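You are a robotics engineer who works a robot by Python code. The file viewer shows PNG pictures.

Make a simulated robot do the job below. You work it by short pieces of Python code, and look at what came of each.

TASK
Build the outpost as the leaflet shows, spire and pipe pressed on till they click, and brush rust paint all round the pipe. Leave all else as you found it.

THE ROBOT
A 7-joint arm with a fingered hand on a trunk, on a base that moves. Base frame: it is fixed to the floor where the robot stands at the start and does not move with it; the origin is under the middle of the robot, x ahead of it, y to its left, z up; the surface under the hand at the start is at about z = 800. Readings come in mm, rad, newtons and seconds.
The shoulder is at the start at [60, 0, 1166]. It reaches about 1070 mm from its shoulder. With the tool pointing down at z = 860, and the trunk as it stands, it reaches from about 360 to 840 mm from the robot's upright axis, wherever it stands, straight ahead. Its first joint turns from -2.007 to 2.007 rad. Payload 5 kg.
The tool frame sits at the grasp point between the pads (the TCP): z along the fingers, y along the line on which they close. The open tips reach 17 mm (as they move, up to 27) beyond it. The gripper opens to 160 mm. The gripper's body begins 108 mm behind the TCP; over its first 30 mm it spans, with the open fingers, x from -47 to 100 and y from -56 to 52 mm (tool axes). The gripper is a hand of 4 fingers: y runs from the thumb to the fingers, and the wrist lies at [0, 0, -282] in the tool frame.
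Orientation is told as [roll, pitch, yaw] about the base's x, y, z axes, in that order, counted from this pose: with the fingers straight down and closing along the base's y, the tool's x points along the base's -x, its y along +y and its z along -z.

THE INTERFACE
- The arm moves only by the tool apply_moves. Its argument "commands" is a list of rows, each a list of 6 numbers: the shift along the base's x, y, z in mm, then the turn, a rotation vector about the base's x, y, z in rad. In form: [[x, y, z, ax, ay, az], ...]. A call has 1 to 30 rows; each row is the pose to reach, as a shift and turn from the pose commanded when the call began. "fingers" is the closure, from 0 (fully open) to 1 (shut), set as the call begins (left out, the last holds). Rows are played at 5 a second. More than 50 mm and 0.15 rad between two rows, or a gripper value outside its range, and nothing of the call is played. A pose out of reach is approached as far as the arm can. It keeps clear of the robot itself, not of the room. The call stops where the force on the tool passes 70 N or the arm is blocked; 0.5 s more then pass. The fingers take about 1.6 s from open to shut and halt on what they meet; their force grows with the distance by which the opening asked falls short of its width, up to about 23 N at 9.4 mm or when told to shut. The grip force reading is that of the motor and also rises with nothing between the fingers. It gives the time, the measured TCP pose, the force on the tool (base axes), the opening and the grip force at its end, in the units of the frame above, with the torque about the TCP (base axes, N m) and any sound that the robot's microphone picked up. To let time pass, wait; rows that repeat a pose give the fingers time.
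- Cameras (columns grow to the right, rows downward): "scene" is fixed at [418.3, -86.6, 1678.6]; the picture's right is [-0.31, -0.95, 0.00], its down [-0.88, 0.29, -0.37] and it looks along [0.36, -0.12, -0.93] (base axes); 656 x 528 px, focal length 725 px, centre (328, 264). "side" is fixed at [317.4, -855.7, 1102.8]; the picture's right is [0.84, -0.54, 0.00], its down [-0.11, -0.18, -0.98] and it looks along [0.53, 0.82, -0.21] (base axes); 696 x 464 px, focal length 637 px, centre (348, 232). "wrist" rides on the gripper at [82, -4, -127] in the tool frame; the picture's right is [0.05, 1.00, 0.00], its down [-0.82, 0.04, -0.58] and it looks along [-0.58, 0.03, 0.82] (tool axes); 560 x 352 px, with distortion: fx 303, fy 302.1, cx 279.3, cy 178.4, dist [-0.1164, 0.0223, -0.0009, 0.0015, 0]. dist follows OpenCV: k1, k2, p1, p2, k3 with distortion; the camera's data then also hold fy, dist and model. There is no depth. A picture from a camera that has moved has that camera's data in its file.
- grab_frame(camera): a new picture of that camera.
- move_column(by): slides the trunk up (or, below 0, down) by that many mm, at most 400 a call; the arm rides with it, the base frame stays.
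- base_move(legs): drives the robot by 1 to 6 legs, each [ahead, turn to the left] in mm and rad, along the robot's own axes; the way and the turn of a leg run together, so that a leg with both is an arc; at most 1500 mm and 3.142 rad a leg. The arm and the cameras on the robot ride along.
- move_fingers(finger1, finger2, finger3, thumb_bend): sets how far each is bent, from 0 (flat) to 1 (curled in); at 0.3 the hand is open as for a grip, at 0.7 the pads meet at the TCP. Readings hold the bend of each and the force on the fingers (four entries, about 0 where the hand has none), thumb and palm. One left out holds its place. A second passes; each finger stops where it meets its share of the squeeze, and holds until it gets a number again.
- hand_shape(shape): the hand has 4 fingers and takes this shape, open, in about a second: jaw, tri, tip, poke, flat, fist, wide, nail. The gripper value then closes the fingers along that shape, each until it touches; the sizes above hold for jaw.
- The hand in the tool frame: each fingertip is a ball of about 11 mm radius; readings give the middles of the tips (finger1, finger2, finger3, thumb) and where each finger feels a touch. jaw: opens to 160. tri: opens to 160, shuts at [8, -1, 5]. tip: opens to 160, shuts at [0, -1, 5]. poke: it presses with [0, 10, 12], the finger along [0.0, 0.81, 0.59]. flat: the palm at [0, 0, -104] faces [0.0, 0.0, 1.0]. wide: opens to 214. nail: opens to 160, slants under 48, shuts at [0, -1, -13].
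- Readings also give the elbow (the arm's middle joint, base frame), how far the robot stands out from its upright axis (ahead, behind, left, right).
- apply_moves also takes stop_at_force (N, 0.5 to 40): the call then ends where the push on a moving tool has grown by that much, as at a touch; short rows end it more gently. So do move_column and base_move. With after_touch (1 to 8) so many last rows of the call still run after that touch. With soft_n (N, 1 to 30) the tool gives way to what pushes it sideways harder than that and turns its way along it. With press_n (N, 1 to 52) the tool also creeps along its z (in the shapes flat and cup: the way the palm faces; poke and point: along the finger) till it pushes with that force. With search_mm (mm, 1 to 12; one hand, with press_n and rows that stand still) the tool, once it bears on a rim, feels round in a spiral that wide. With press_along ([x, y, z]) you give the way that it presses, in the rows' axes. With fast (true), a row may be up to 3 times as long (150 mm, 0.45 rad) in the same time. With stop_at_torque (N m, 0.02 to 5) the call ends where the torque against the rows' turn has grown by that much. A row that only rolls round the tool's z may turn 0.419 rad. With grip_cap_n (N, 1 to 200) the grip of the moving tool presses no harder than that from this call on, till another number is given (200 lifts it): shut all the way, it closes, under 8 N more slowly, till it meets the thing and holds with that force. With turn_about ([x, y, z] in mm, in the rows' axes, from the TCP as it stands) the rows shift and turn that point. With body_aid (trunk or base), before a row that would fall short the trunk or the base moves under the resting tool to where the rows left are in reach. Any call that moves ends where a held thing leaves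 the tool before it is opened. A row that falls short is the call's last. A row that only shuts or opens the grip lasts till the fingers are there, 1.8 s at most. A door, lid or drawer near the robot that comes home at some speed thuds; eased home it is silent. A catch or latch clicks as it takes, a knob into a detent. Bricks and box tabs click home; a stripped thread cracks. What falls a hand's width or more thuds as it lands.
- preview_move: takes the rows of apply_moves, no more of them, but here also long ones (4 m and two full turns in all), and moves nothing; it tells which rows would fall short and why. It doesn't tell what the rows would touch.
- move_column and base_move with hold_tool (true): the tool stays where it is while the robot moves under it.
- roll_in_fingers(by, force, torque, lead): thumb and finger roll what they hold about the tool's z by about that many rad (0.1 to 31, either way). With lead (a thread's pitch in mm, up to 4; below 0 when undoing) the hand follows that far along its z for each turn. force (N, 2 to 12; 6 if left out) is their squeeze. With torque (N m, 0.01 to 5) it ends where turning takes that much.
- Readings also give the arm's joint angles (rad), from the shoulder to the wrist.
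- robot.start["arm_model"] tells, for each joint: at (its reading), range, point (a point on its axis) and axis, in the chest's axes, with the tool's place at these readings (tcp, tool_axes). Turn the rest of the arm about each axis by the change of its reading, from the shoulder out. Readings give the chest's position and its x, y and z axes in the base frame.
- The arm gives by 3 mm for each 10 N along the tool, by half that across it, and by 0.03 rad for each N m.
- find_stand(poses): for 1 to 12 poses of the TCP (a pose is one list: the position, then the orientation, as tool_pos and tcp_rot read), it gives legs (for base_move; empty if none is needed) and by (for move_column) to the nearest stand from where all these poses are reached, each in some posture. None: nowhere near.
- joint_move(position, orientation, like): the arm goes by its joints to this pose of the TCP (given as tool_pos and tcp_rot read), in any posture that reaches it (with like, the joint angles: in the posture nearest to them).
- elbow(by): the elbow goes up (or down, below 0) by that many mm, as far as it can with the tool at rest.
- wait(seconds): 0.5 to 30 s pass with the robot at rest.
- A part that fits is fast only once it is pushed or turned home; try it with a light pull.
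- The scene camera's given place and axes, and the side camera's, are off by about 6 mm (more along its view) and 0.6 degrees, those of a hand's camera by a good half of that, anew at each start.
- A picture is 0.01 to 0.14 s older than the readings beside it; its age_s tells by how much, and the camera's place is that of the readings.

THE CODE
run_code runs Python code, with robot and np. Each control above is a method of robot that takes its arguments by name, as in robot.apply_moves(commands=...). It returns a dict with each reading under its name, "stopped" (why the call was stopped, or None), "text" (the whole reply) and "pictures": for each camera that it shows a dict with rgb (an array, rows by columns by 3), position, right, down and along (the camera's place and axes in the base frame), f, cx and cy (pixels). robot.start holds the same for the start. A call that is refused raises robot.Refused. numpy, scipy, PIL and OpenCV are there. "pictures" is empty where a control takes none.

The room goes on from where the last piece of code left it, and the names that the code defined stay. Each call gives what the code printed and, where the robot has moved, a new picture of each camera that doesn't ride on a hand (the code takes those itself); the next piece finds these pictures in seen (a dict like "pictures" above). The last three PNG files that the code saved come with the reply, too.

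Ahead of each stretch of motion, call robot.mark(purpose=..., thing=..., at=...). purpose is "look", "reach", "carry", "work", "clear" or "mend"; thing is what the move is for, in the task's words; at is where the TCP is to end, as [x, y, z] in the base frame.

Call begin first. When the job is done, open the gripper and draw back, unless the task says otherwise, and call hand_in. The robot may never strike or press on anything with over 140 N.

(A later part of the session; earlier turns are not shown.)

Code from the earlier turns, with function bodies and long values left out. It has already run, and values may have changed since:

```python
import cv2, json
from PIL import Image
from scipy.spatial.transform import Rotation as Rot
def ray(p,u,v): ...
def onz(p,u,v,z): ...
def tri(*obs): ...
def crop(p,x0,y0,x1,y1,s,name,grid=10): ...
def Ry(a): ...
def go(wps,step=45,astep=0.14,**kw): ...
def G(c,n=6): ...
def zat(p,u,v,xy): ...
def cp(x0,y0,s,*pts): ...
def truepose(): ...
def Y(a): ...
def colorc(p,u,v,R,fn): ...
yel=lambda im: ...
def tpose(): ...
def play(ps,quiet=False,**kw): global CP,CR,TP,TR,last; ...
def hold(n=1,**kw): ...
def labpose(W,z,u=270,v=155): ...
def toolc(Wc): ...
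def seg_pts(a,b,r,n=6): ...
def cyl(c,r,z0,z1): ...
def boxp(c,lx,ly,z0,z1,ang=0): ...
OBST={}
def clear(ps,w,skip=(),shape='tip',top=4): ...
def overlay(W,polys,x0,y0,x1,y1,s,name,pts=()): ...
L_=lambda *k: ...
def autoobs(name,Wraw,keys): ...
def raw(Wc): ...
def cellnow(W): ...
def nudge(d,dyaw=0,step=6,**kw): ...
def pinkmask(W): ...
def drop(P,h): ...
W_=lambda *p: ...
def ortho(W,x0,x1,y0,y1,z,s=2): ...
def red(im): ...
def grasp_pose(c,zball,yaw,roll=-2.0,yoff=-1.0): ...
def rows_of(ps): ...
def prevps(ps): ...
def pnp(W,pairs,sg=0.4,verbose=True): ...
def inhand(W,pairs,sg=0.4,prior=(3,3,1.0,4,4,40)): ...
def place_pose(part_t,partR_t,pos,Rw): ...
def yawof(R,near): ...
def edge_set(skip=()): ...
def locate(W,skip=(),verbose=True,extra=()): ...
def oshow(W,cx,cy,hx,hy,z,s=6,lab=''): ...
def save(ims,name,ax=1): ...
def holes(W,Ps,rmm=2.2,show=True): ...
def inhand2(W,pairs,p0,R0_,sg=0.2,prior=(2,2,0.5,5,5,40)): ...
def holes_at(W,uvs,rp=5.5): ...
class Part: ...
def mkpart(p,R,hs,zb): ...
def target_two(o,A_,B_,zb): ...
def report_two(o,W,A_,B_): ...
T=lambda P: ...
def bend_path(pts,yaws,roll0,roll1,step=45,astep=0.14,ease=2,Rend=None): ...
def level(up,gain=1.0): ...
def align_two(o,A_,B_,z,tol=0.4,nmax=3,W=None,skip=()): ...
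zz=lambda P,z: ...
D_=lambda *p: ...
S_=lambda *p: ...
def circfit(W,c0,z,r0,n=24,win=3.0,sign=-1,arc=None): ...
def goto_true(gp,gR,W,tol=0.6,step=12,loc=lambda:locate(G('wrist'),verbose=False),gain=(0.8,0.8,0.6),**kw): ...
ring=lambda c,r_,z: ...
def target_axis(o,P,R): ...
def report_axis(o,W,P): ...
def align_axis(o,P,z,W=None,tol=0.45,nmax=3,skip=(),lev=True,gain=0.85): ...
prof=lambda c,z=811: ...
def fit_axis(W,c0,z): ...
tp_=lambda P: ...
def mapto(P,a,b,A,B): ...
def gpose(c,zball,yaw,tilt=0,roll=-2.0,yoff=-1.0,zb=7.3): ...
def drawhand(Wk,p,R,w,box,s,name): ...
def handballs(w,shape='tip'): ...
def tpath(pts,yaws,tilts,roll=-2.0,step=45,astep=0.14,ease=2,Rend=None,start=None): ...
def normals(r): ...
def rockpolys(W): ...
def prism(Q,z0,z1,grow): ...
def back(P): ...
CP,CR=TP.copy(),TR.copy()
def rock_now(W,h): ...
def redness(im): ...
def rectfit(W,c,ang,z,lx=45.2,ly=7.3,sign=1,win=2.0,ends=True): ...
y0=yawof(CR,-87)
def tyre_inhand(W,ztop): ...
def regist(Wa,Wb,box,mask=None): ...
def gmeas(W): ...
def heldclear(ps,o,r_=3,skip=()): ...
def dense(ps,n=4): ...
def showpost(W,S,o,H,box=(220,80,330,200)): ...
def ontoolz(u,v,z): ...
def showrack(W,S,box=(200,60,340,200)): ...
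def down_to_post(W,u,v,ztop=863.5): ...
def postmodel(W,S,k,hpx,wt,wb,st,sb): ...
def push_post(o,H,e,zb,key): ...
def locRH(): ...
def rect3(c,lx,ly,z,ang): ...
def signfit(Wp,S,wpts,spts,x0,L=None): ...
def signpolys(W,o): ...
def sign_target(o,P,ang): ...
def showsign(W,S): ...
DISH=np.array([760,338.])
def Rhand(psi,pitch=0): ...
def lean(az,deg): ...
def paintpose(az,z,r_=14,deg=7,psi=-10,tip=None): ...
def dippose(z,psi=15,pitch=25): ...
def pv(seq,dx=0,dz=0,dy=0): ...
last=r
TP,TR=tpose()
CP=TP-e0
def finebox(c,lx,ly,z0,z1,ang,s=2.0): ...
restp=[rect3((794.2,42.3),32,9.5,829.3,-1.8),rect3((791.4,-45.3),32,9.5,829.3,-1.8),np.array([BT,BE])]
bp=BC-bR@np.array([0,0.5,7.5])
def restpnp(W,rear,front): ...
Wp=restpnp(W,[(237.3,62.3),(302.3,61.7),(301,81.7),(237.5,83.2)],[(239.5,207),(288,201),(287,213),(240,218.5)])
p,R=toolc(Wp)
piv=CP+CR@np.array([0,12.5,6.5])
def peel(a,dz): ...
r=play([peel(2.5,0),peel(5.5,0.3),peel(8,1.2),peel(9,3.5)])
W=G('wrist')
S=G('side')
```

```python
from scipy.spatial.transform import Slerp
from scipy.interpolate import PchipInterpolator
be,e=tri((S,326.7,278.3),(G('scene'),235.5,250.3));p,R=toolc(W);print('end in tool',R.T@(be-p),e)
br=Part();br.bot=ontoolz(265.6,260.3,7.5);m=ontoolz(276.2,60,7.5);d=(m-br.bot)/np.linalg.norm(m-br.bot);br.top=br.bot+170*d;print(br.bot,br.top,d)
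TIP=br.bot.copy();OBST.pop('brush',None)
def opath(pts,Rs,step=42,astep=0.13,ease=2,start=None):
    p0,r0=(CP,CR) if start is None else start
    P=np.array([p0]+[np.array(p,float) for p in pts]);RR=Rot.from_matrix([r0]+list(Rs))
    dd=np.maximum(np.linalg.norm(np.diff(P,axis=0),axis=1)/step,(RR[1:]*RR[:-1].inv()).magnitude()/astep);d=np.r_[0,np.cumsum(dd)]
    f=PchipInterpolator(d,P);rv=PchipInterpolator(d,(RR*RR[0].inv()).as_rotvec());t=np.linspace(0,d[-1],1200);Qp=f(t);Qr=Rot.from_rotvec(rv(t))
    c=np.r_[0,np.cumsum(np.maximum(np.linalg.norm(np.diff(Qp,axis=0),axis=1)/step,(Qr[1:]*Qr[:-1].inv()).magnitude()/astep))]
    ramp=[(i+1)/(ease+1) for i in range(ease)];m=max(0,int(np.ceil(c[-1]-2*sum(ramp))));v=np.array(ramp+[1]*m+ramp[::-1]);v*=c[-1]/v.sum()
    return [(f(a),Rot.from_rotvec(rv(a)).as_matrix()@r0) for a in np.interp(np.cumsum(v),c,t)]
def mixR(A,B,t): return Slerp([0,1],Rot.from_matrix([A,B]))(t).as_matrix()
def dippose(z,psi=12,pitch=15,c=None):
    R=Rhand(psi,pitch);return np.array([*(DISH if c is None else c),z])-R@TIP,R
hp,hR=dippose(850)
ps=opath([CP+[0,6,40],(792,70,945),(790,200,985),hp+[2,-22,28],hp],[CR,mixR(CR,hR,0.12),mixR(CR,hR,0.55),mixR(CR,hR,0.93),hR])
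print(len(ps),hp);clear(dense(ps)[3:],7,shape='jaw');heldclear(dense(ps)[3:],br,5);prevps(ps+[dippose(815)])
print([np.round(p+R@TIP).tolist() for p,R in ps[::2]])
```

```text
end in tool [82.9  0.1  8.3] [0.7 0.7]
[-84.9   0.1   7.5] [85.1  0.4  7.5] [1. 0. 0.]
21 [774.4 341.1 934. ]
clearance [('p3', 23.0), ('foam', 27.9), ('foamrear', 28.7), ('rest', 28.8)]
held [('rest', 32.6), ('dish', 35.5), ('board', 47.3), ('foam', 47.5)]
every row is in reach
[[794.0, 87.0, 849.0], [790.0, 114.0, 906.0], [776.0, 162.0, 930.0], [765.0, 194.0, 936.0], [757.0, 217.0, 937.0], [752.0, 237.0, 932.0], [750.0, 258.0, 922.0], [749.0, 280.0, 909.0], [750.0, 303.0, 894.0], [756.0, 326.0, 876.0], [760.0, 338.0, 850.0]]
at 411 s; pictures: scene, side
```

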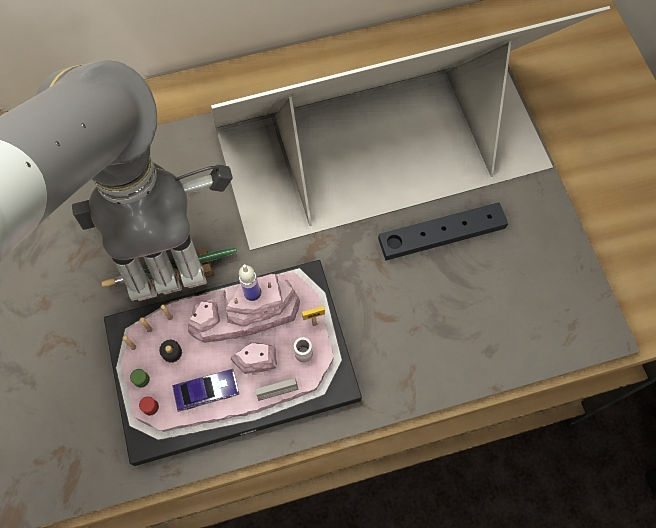

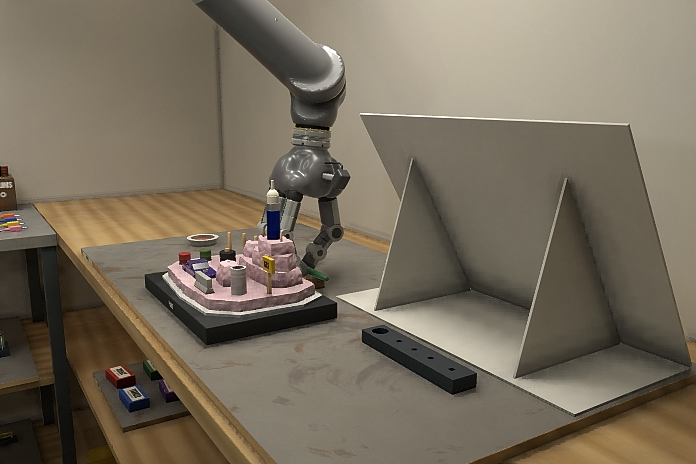

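```python
r=play(ps);normals(r);print(r['fingertips'],[l for l in r['text'].split('\n') if l.startswith(('elbow','trunk','joint angles'))])
W=G('wrist');S=G('side');C0=G('scene')
def brushline(W): p,R=toolc(W);return np.array([p+R@br.bot,p+R@br.top])
overlay(W,[ring(DISH,31,824),ring(DISH,23,824),brushline(W)],180,150,360,352,5,'w.png')
overlay(S,[ring(DISH,31,824),ring(DISH,23,824),brushline(W)],160,130,250,260,7,'s.png')
save([oshow(C0,793,0,35,100,829.3,s=6,lab='z829')],'a.png')
```

```text
t 412.2 true [791.6  57.8 940.1] err [-0.5 -0.2  0.4] [ 101.  134. -173.] F [0.0, -1.1, -0.5] w 0.0 grip 13.6 ff [0.0, 0.0, 0.0, 0.0, 0.0, 0.0] STOP stopped in row 6: the held thing left the tool; the commanded pose is 
   >> heard: thud
[[30.5, 7.1, 6.3], [0.5, 11.4, 7.0], [-30.2, 6.3, 6.5], [0.1, -9.9, 4.3]] ['joint angles: [-0.522, 1.197, -0.648, 1.367, 0.482, 0.963, 2.464]', 'elbow: [485.0, 165.6, 1453.5]', 'trunk travel left (down, up): [-953.0, 37.0]']
at 415 s; pictures: scene, side, w.png, s.png, a.png
```

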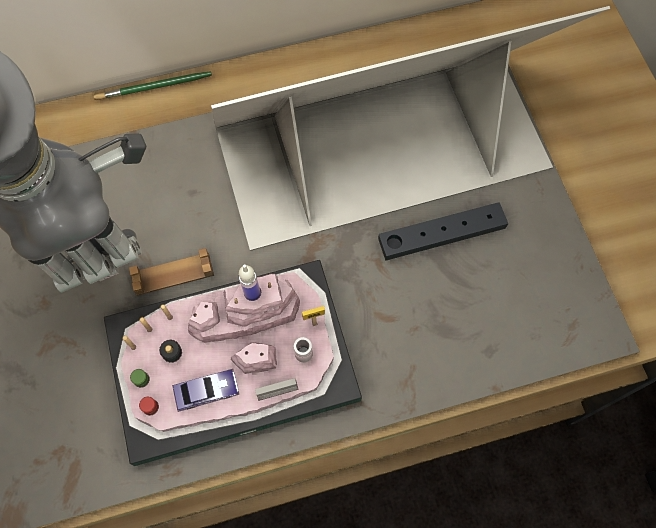

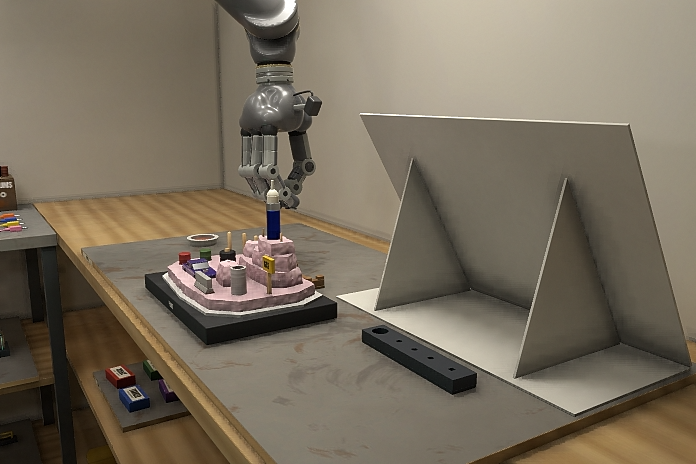

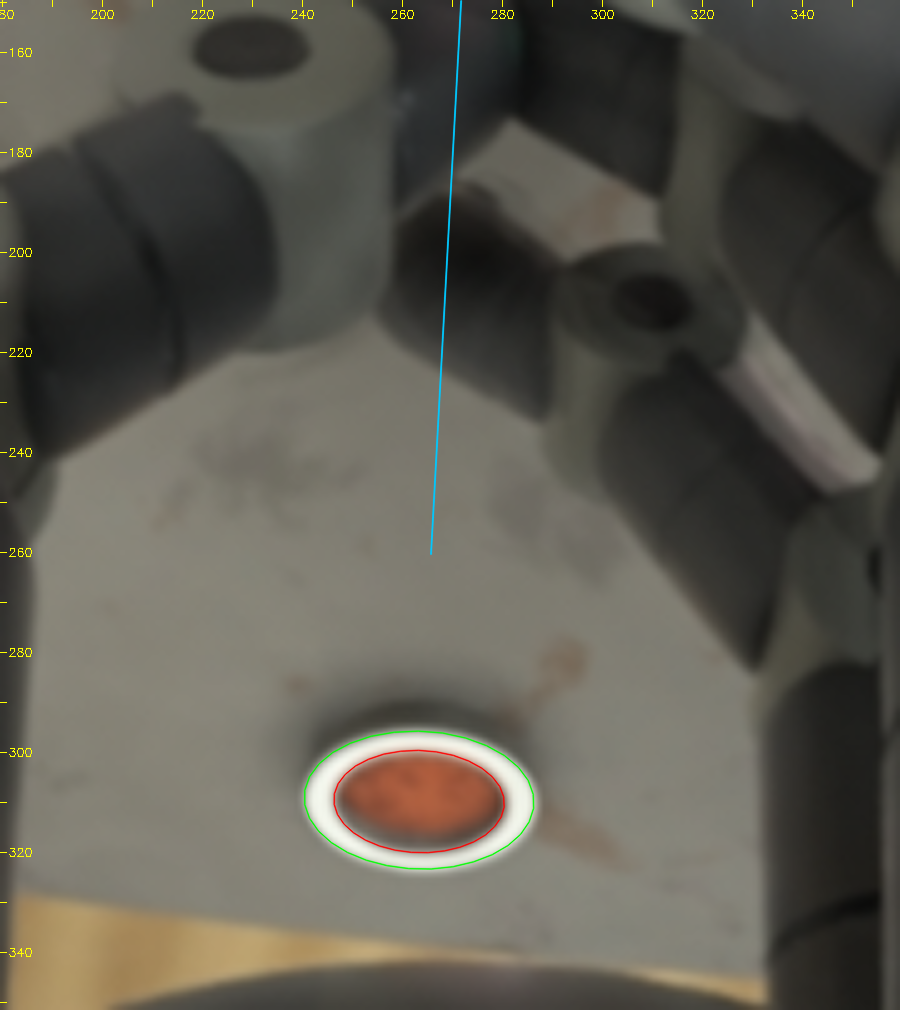

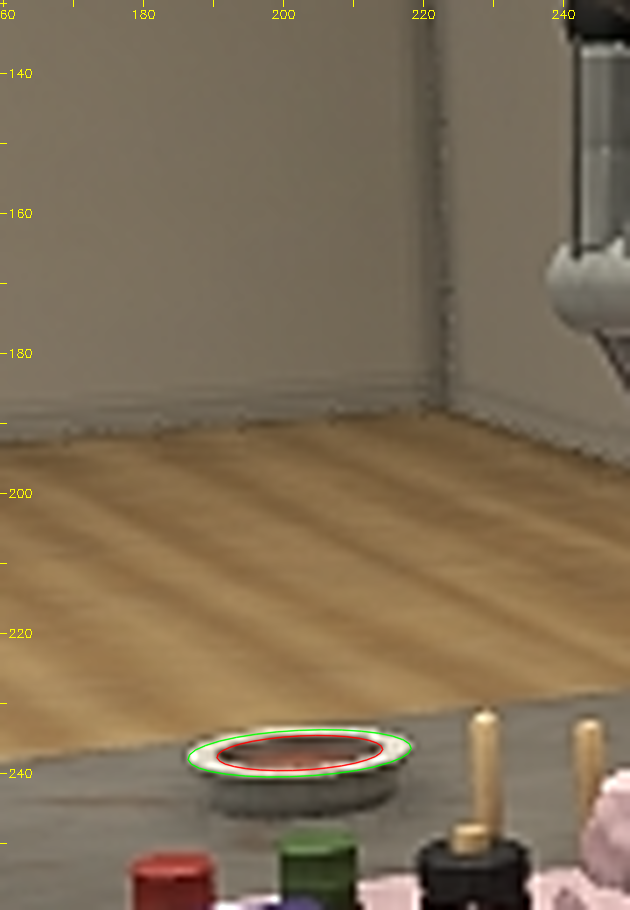

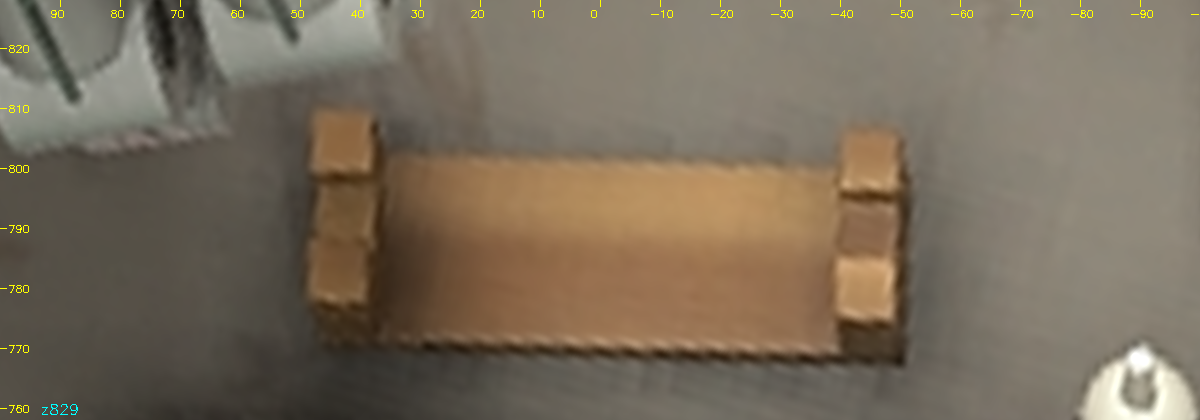

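```python
CP,CR=TP.copy(),TR.copy()
print(last['stopped'])
C0=G('scene',24);S0=G('side',24);W=G('wrist',12)
crop(C0,60,40,250,150,6,'a.png');crop(S0,250,170,420,290,6,'b.png');Image.fromarray(cv2.resize(W['rgb'],None,fx=2,fy=2,interpolation=cv2.INTER_CUBIC)).save('w.png')
for z in (813,816): print(onz(C0,93,97,z),onz(C0,213,74.5,z))
```

```text
stopped in row 6: the held thing left the tool; the commanded pose is now the measured one
[1084.5   45.4  813. ] [1070.1 -124.2  813. ]
[1082.1   44.9  816. ] [1067.8 -124.   816. ]
at 428 s; pictures: a.png, b.png, w.png
```

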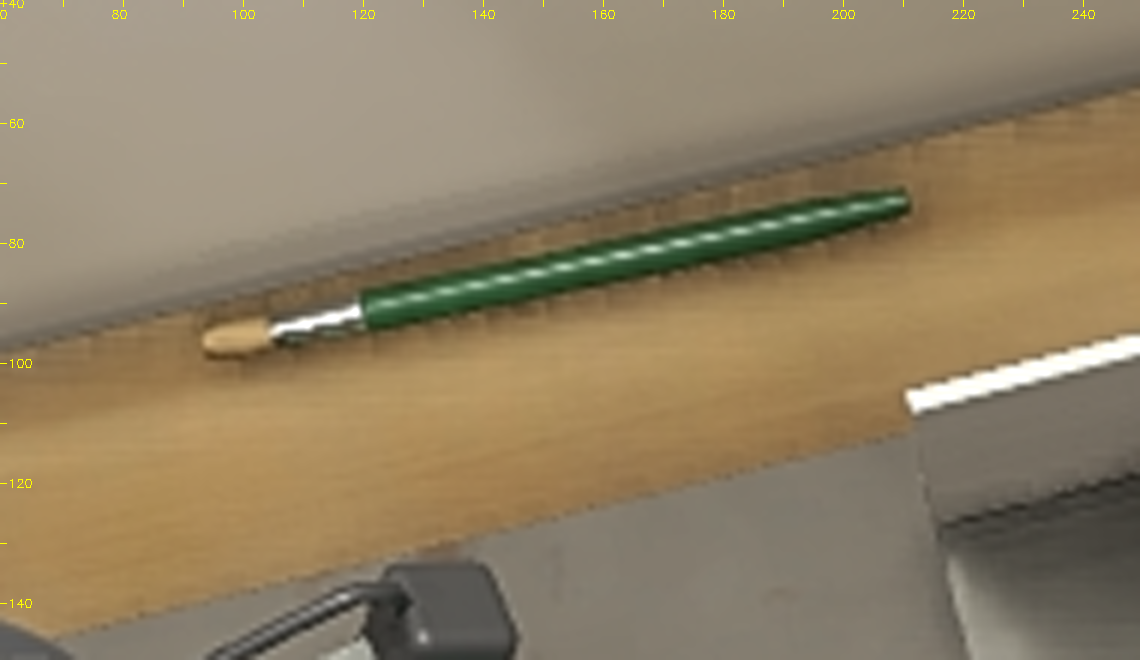

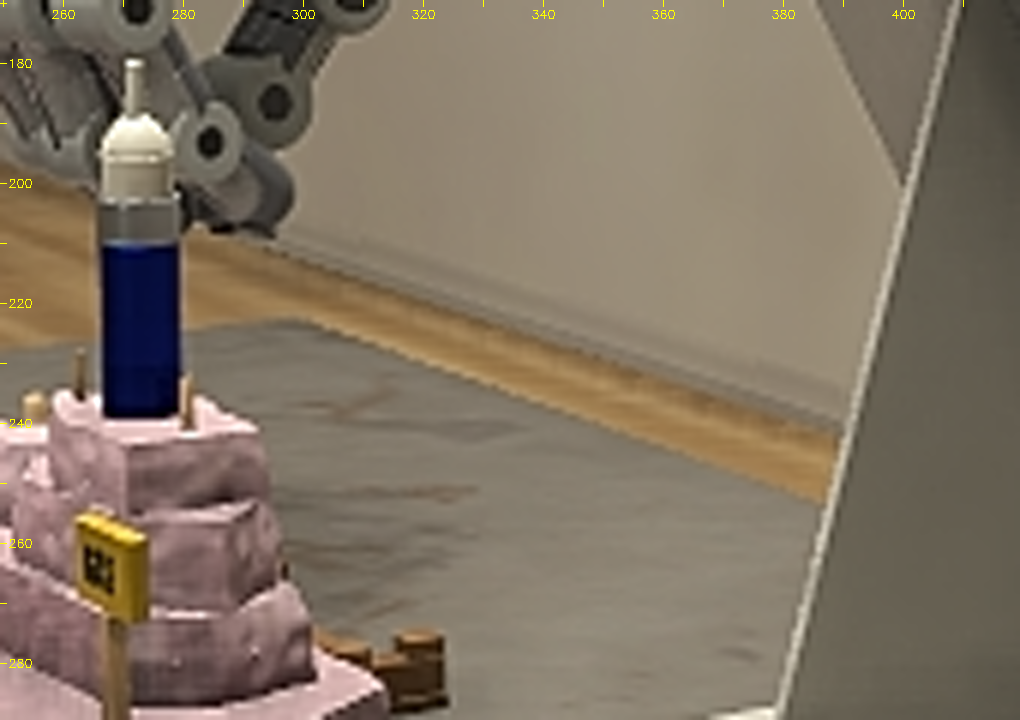

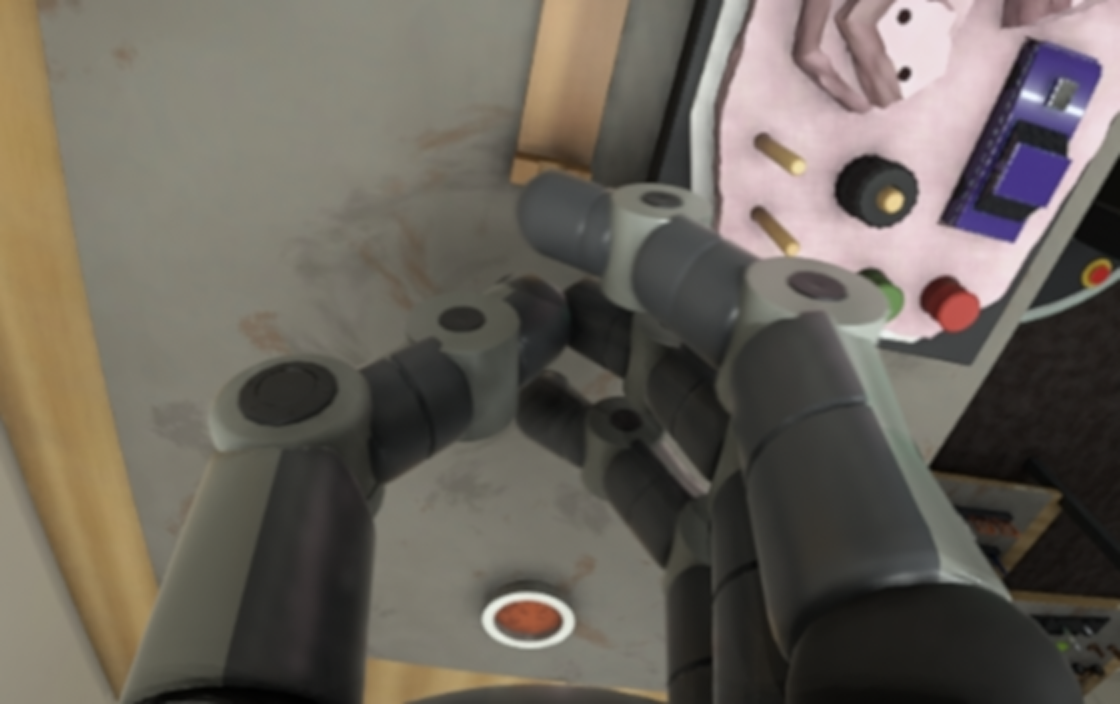

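```python
import time
def brush_scene(C,z=814):
    g=C['rgb'].astype('f4');m=(g[...,1]>g[...,0]+12)&(g[...,1]>g[...,2]+8);m[300:]=False
    n,lab,st,_=cv2.connectedComponentsWithStats(cv2.dilate(m.astype('u1'),np.ones((3,3),'u1')));k=1+st[1:,4].argmax();v,u=np.nonzero((lab==k)&m)
    P=np.array([onz(C,a,b,z) for a,b in zip(u,v)]);c=P.mean(0);d=np.linalg.svd(P-c)[2][0];d*=np.sign(d[1]);s=(P-c)@d
    return (c+d*s.max())[:2].round(1),(c+d*s.min())[:2].round(1),round(float(np.degrees(np.arctan2(d[1],d[0]))),1)
for i in range(5):
    print(brush_scene(G('scene',3)));time.sleep(1.5)
C0=G('scene',12);S0=G('side',12)
print('wall',[onz(C0,*uv,809).round(1) for uv in [(60,97.8),(120,85.0),(180,70.5),(249,54)]])
print('mat',[onz(C0,*uv,811).round(1) for uv in [(80,143.5),(120,133.5),(160,123.5),(210,111)]])
crop(S0,470,390,640,464,6,'a.png');crop(C0,60,40,250,150,6,'b.png');crop(S0,60,225,200,400,5,'c.png')
print(OBST['stand'].min(0),OBST['stand'].max(0))
```

```text
(array([1081.1,    7.5]), array([1073. , -120.7]), 86.4)
(array([1081.1,    7.7]), array([1073. , -119.6]), 86.4)
(array([1081.2,    7.5]), array([1072.9, -120.7]), 86.3)
(array([1081.2,    7.7]), array([1073. , -120.7]), 86.4)
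(array([1081.1,    7.7]), array([1073. , -120.7]), 86.4)
wall [array([1100.4,   90.6,  809. ]), array([1095.9,    5.7,  809. ]), array([1094.2,  -81. ,  809. ]), array([1091.9, -182.6,  809. ])]
mat [array([1016.9,   76.8,  811. ]), array([1015.9,   21.5,  811. ]), array([1014.9,  -34.4,  811. ]), array([1013.6, -105.2,  811. ])]
[ 800.8 -528.7  811.2] [ 992.1 -105.  1073.8]
at 443 s; pictures: a.png, b.png, c.png
```

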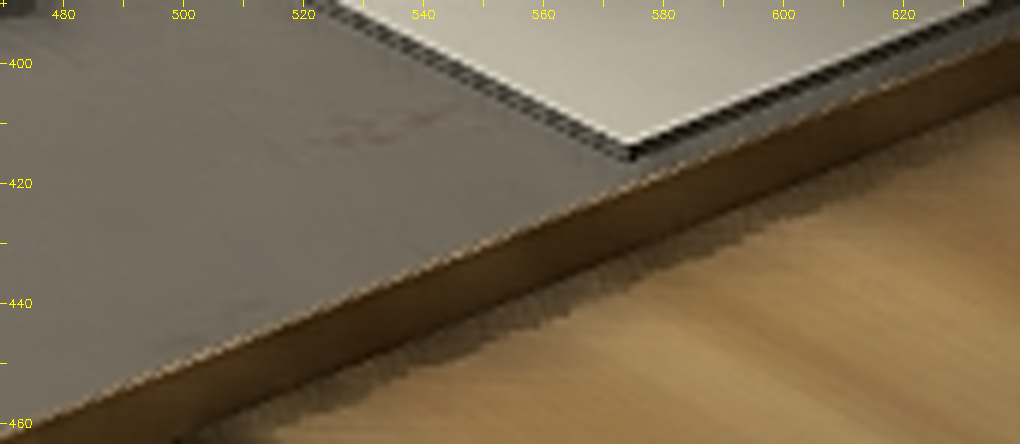

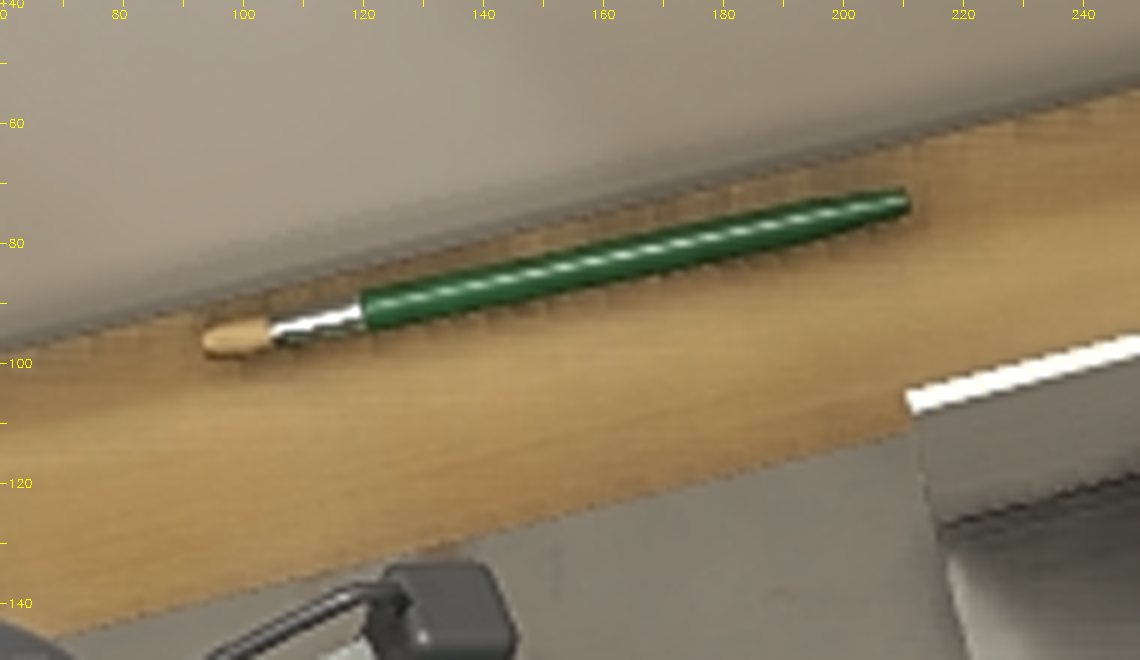

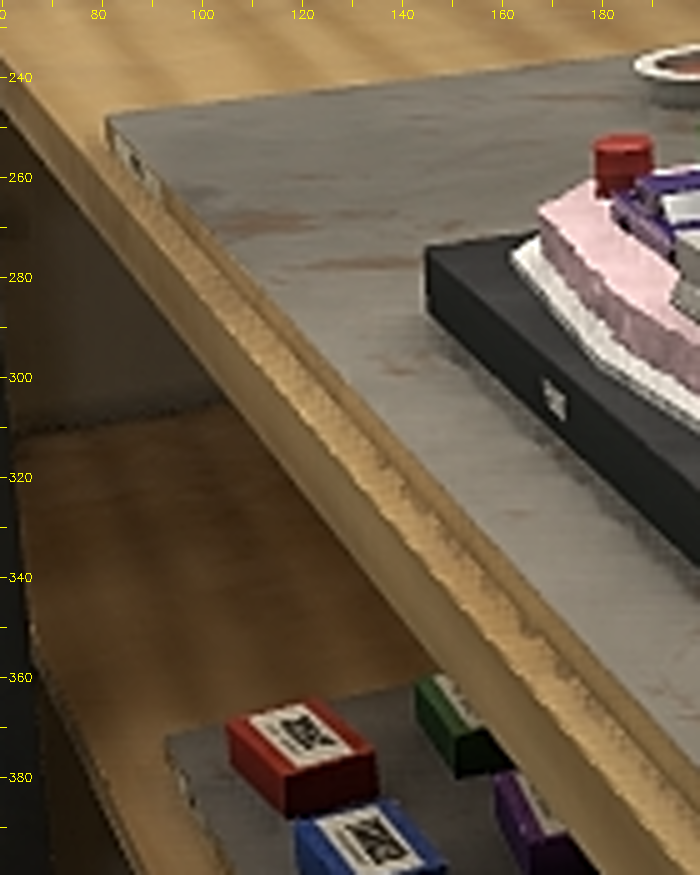

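```python
robot.mark(purpose='mend',thing='brush',at=[1000.0,-30.0,830.0])
r=robot.hand_shape(shape='nail');print(r['fingertips'],r['width'])
S1n=G('side',10)
r=hold(1,fingers=0.87);print(r['fingertips'],r['bend'] if 'bend' in r else '')
S2n=G('side',12);W=G('wrist',10)
print(TP,TR.round(3))
a=crop(S1n,215,90,345,220,5,'a.png');b=crop(S2n,215,90,345,220,5,'a.png');save([a,b],'a.png');crop(S2n,245,150,325,220,12,'b.png');crop(W,150,60,400,260,4,'w.png')
```

```text
[[30.2, 121.2, -12.1], [0.3, 83.8, 8.9], [-29.4, 120.0, -10.1], [0.5, -83.0, 8.4]] 160.0
t 447.8 true [791.9  54.9 939.2] err [ 0.3 -2.9 -0.9] [ 1.  2. -1.] F [0.2, -0.5, 0.3] w 20.2 grip 0.0 ff [0.0, 0.1, 0.0, 0.0, 0.0, 0.1] 
   >> mean force: [-0.07, -0.05, 0.06]
[[30.1, 121.4, -11.3], [0.1, 19.3, -12.5], [-30.5, 121.5, -12.3], [0.5, -24.3, -13.6]] [0.04, 0.71, 0.03, 0.55]
[791.9  54.9 939.2] [[ 0.1 -1.   0. ]
 [-1.  -0.1 -0.1]
 [ 0.1  0.  -1. ]]
at 448 s; pictures: scene, side, a.png, b.png, w.png
```

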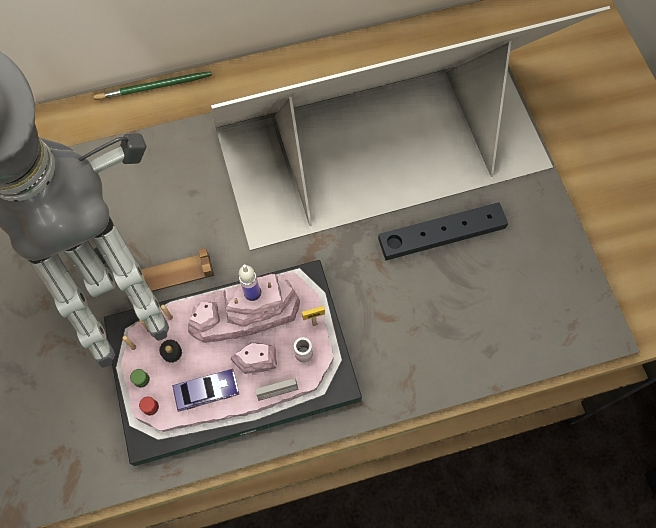

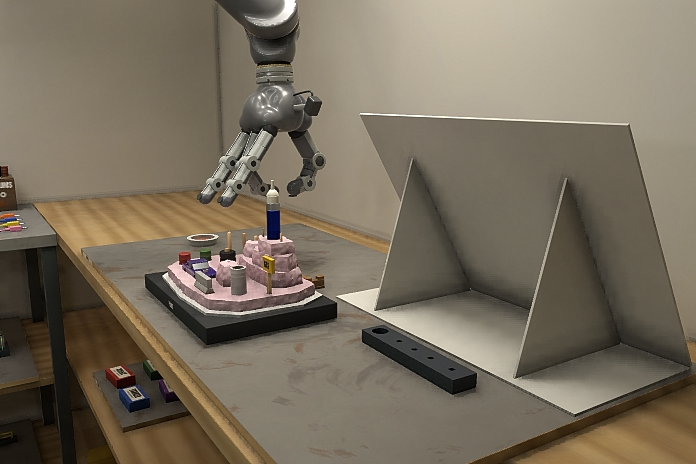

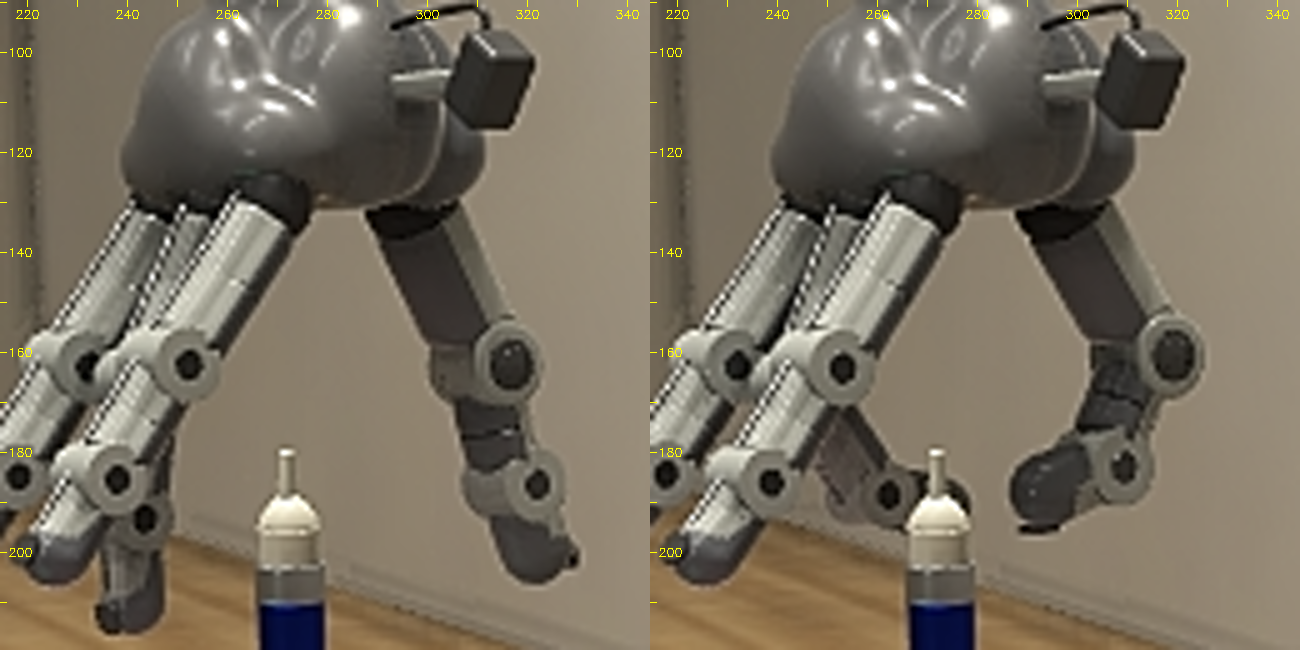

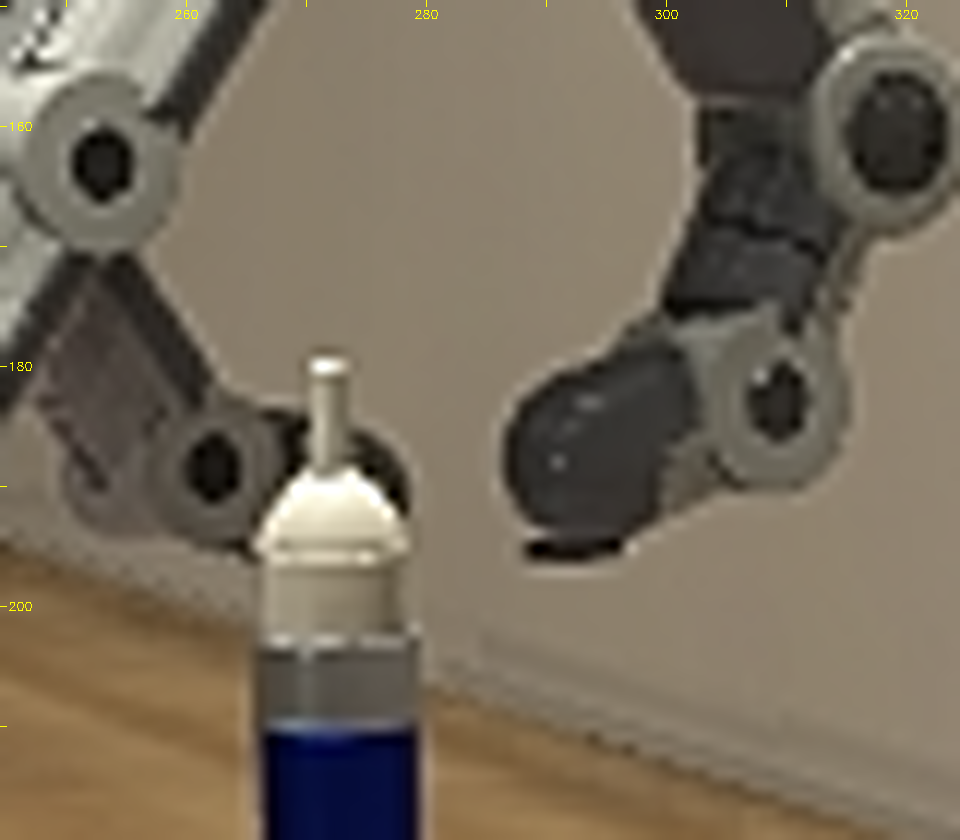

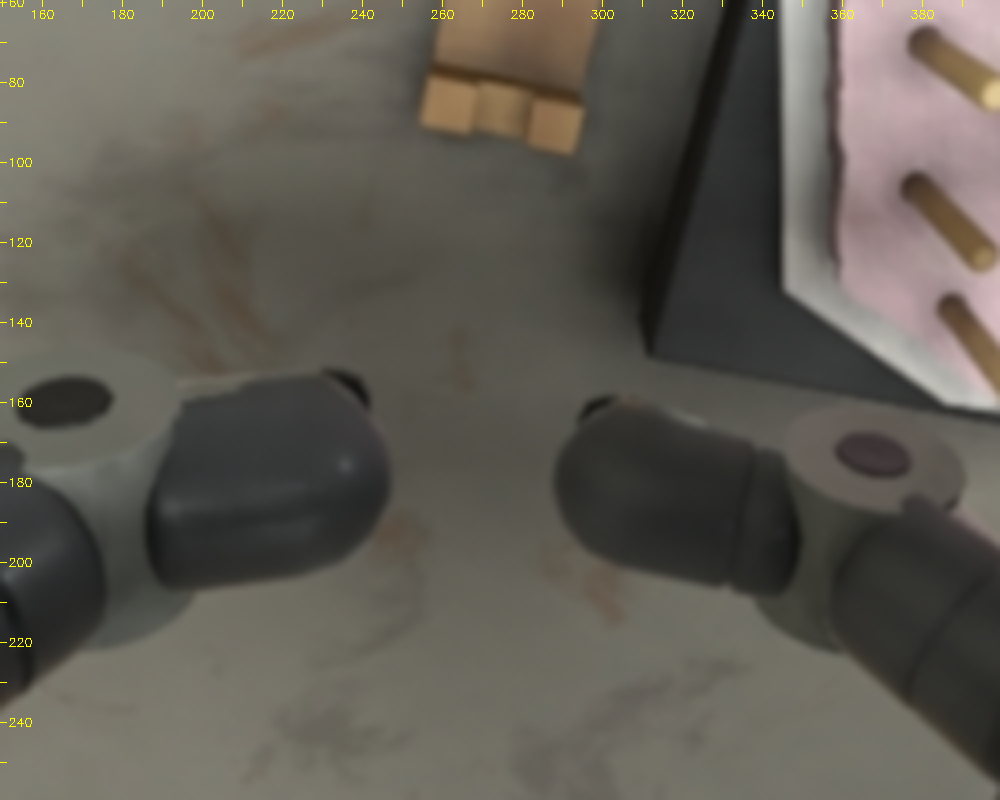

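```python
def onplane_tool(cam,u,v,xt,p,R):
    o_,d=ray(cam,u,v);o_=R.T@(o_-p);d=R.T@d;return o_+d*(xt-o_[0])/d[0]
for nm,uv,xt in [('th k1',(309.3,183),13),('th k2',(319,160.7),13),('f2 k1',(262.3,188.5),11),('th ball',(292.8,187.8),0),('th nail tip',(288.3,195.3),-6),('th nail tip',(293,195.3),6),('th ball front',(286.3,187.8),0),('th k2 outer',(325.3,160.7),13),('th k1 bottom',(309.3,190.3),13),('f2 k1 bottom',(262.3,195.2),11)]:
    print(nm,onplane_tool(S2n,*uv,xt,TP,TR).round(1))
_hb2=handballs
def handballs(w,shape='tip'):
    if shape not in('rake','nail'): return _hb2(w,shape)
    B=[]
    if shape=='rake':
        ch=[([(x,91,6),(x,88,-18),(x,72,-55),(x,45,-108)],11) for x in(-30,0,30)]+[([(0,-122,-14),(0,-108,-32),(0,-80,-62),(0,-45,-108)],13)]
    else:
        ch=[([(0,-(w/2+14),-13.5),(0,-(w/2+42),-20),(0,-(0.2*w+66),-57),(0,-45,-108)],13),([(0,w/2+9,-12.5),(0,w/2+36,-15),(0,0.2*w+64,-54),(0,45,-108)],11.5)]+[([(x,122,-12),(x,108,-32),(x,80,-62),(x,45,-108)],11.5) for x in(-30,30)]
    for c,r_ in ch:
        for i in range(3):B+=seg_pts(c[i],c[i+1],r_)
    B+=[(np.array([0,0,-150.]),62),(np.array([88,0,-130.]),28),(np.array([0,0,-230.]),45),(np.array([0,0,-282.]),55),(np.array([-52,0,-140.]),22)]
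    return np.array([b[0] for b in B]),np.array([b[1] for b in B])
print(onz(C0,93,96.5,805),onz(C0,211,73,805),[onz(C0,*uv,800).round(1) for uv in [(120,85.0),(180,70.5)]],onz(S0,520,441,811),onz(S0,527,452,800))
FB=np.array([0,91,6.])
def rakepose(x,y,z,yaw=-92,ln=0):
    R=Ry(ln)@Y(yaw);return np.array([x,y,z])-R@FB,R
print(rakepose(1090,-15,820));
for P in ((1090,-15,820),(1035,-15,811.7),(1011,-15,832,-92,14)): clear([rakepose(*P)],0,shape='rake',top=4)
seq=[(np.array([800,120,960.]),Y(-180)),rakepose(975,20,880),rakepose(990,-15,820),rakepose(935,-15,812),rakepose(930,-15,822,-92,14),rakepose(911,-15,832,-92,14)]
for dz in (100,130,160): print(dz,pv(seq,0,dz))
```

```text
th k1 [ 13.  -47.5 -18.3]
th k2 [ 13.  -70.3 -53.4]
f2 k1 [ 11.   42.5 -17.3]
th ball [  0.  -23.  -12.2]
th nail tip [ -6.  -17.2  -0.2]
th nail tip [  6.  -18.2  -0.5]
th ball front [  0.  -10.2 -13.4]
th k2 outer [ 13.  -83.5 -52.6]
th k1 bottom [ 13.  -46.6  -6.3]
f2 k1 bottom [11.  43.4 -6.9]
[1091.5   46.5  805. ] [1079.6 -122.4  805. ] [array([1103. ,    6.8,  800. ]), array([1101.3,  -80.9,  800. ])] [ 711.3 -525.5  811. ] [ 717.6 -528.4  800. ]
(array([999.1, -11.8, 826. ]), array([[ 0.,  1.,  0.],
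       [ 1., -0.,  0.],
       [ 0.,  0., -1.]]))
clearance [('wall', 3.4), ('rest', 61.0), ('stand', 69.5), ('board', 113.4)]
clearance [('rest', 9.5), ('stand', 32.2), ('board', 58.3), ('wall', 58.4)]
clearance [('stand', 55.0), ('wall', 57.2), ('rest', 67.9), ('foam', 72.2)]
100 every row is in reach
130 every row is in reach
160 every row is in reach
at 448 s; pictures: scene, side
```

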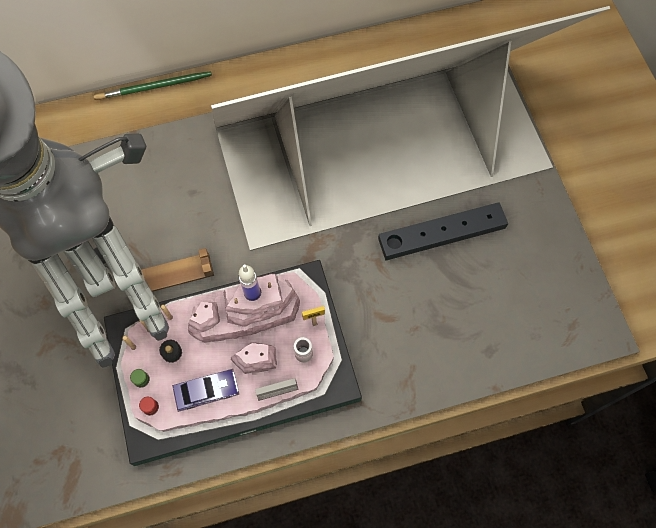

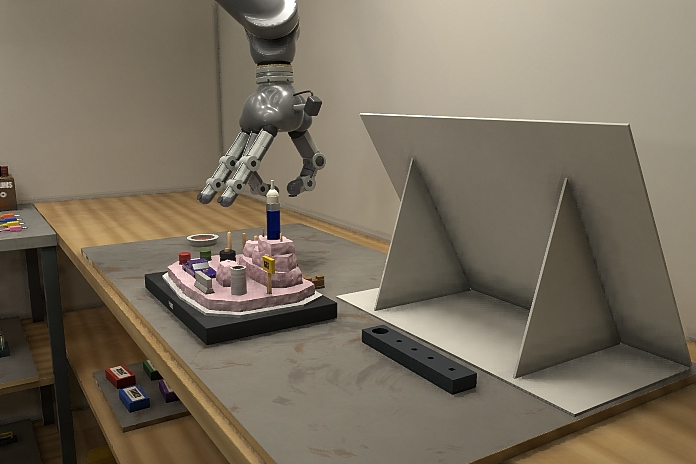

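```python
robot.mark(purpose='mend',thing='brush',at=[985.0,-12.0,860.0])
e0=TP-CP
r=robot.base_move(legs=[[100,0]]);print(r['stopped'],r['tool_pos'],[l for l in r['text'].split('\n') if l.startswith(('robot x','trunk','joint angles'))])
r=robot.move_column(by=-140,hold_tool=True);print(r['stopped'],r['tool_pos'],[l for l in r['text'].split('\n') if l.startswith(('robot x','trunk','joint angles'))])
r=robot.move_fingers(finger1=0.3,finger2=0.3,finger3=0.3,thumb_bend=0.0);print(r['fingertips']);last=r
TP,TR=tpose();CP,CR=TP.copy(),TR.copy();print(TP,yawof(TR))
hp,hR=rakepose(1072,-15,852)
y0=-265
ps=tpath([(900,95,945),(930,70,925),(965,15,890),hp],[y0,-205,-145,-100,-92],[0]*5,roll=0,Rend=hR,step=35)
print(len(ps));clear(dense(ps),0,shape='rake');prevps(ps)
```

```text
None [895.3, 56.6, 937.7] ['joint angles: [-0.522, 1.197, -0.648, 1.365, 0.482, 0.965, 2.464]', 'trunk travel left (down, up): [-953.0, 37.0]', 'robot x, y, heading: [195.7, 1.8, 0.004]']
None [894.5, 57.0, 939.0] ['joint angles: [-0.583, 0.979, -0.745, 1.417, 0.311, 1.169, 2.436]', 'trunk travel left (down, up): [-813.0, 177.0]', 'robot x, y, heading: [195.5, 1.8, 0.004]']
[[30.8, 92.7, 4.1], [0.0, 38.1, -2.8], [-29.8, 93.8, 4.7], [-0.5, -70.8, 1.7]]
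Traceback (most recent call last):
  File "code229", line 7, in <module>
    TP,TR=tpose();CP,CR=TP.copy(),TR.copy();print(TP,yawof(TR))
                                                     ~~~~~^^^^
TypeError: yawof() missing 1 required positional argument: 'near'
at 453 s; pictures: scene, side
```

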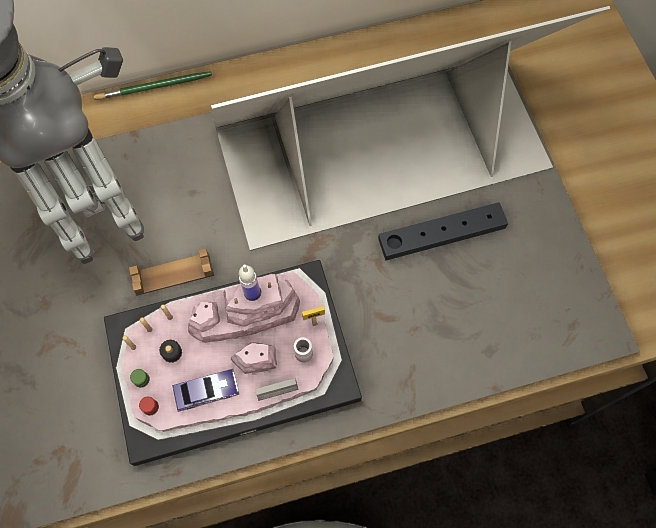

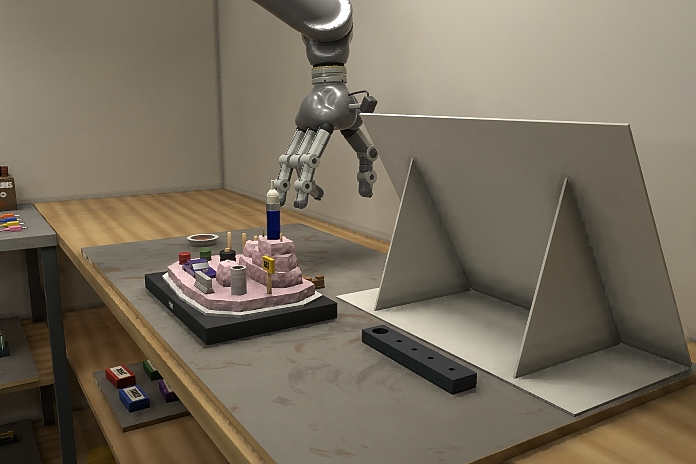

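```python
print(last['text'])
TP,TR=tpose();CP,CR=TP.copy(),TR.copy();print(TP,yawof(TR,-270))
hp,hR=rakepose(1072,-15,852)
y0=yawof(TR,-270)
ps=tpath([(900,95,945),(930,70,925),(965,15,890),hp],[y0,-205,-145,-100,-92],[0]*5,roll=0,Rend=hR,step=35)
print(len(ps));clear(dense(ps),0,shape='rake');prevps(ps)
t=robot.preview_move(commands=[[0,0,0,0,0,0]])['text'];print(t)
```

```text
clock: 453.0
tool_pos: [894.0, 56.7, 939.3]
tcp_rot: [0.002, 0.082, 1.687]
force: [0.3, 0.2, -0.7]
mean force: [0.03, -0.16, 0.16]
torque: [0.0, 0.0, 0.0]
width: 151.7
grip_force: 0.0
shape: fingers
bend: [0.28, 0.58, 0.28, 0.43]
finger forces: [0.0, 0.1, 0.0, 0.0, 0.1, 0.0]
fingertips: [[30.8, 92.7, 4.1], [0.0, 38.1, -2.8], [-29.8, 93.8, 4.7], [-0.5, -70.8, 1.7]]
joint angles: [-0.581, 0.979, -0.744, 1.417, 0.312, 1.168, 2.436]
elbow: [549.7, 164.6, 1396.0]
trunk travel left (down, up): [-813.0, 177.0]
robot x, y, heading: [195.5, 1.8, 0.004]
stands out: [801.0, 302.0, 345.0, 345.0]
chest position: [194.1, -0.1, 1208.1]
chest axes: [[1.0, 0.0014, -0.0001], [-0.0014, 1.0, -0.0001], [0.0001, 0.0001, 1.0]]
[894.1  56.3 938.5] -263.37554642886425
24
clearance [('wall', 21.4), ('rest', 61.9), ('stand', 69.7), ('p3', 84.6)]
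every row is in reach
every row is in reach
fingertips at the last pose, as now bent (base frame): [[805.0, 16.0, 936.0], [857.0, 52.0, 942.0], [798.0, 75.0, 931.0], [965.0, 65.0, 936.0]]
at 453 s; pictures: scene, side
```

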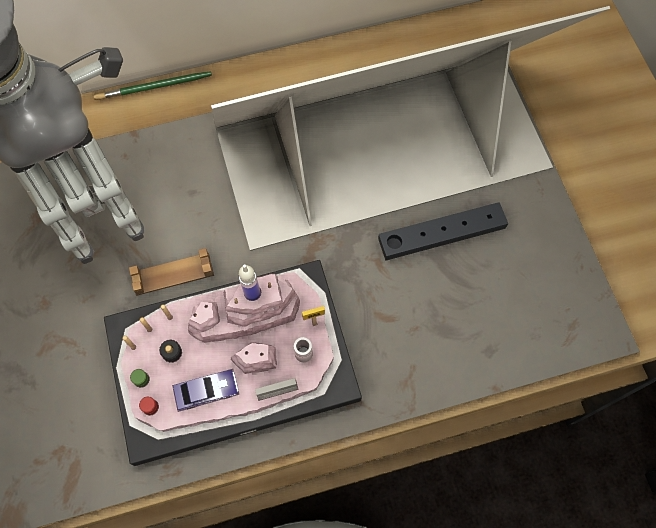

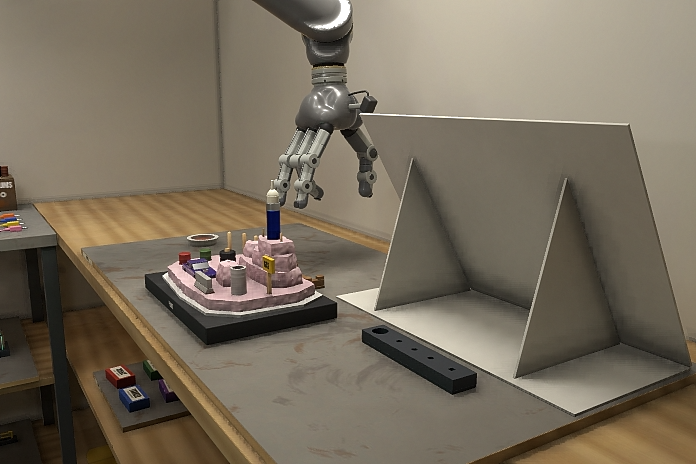

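```python
r=play(ps);print(r['fingertips'],[l for l in r['text'].split('\n') if l.startswith(('elbow','trunk','joint angles','bend'))])
W=G('wrist',10);C0=G('scene')
BR=np.array([[1091.5,46.5,805],[1079.6,-122.4,805]])
lines=[BR,np.array([[1103+0.022*y,y,800] for y in np.linspace(-200,100,12)]+[[1103+0.022*y,y,800] for y in np.linspace(100,-200,12)]),np.array([[1015.5+0.02*y,y,811] for y in list(np.linspace(-200,100,12))+list(np.linspace(100,-200,12))])]
overlay(W,lines,0,0,560,352,2,'w.png')
```

```text
t 458.3 true [979.  -13.1 858.8] err [-2.1 -1.3  0.8] [ 3. -1. -5.] F [-0.3, -0.6, 0.1] w 191.3 grip 0.1 ff [0.1, 0.0, 0.1, 0.1, 0.0, 0.1] 
[[30.1, 90.0, 5.7], [0.0, 89.4, 5.4], [-30.1, 90.9, 5.4], [0.1, -113.5, -8.8]] ['bend: [0.3, 0.3, 0.3, 0.0]', 'joint angles: [0.017, 1.183, -0.002, 0.953, -0.321, 1.182, -0.304]', 'elbow: [627.0, -4.7, 1316.9]', 'trunk travel left (down, up): [-813.0, 177.0]']
at 458 s; pictures: scene, side, w.png
```

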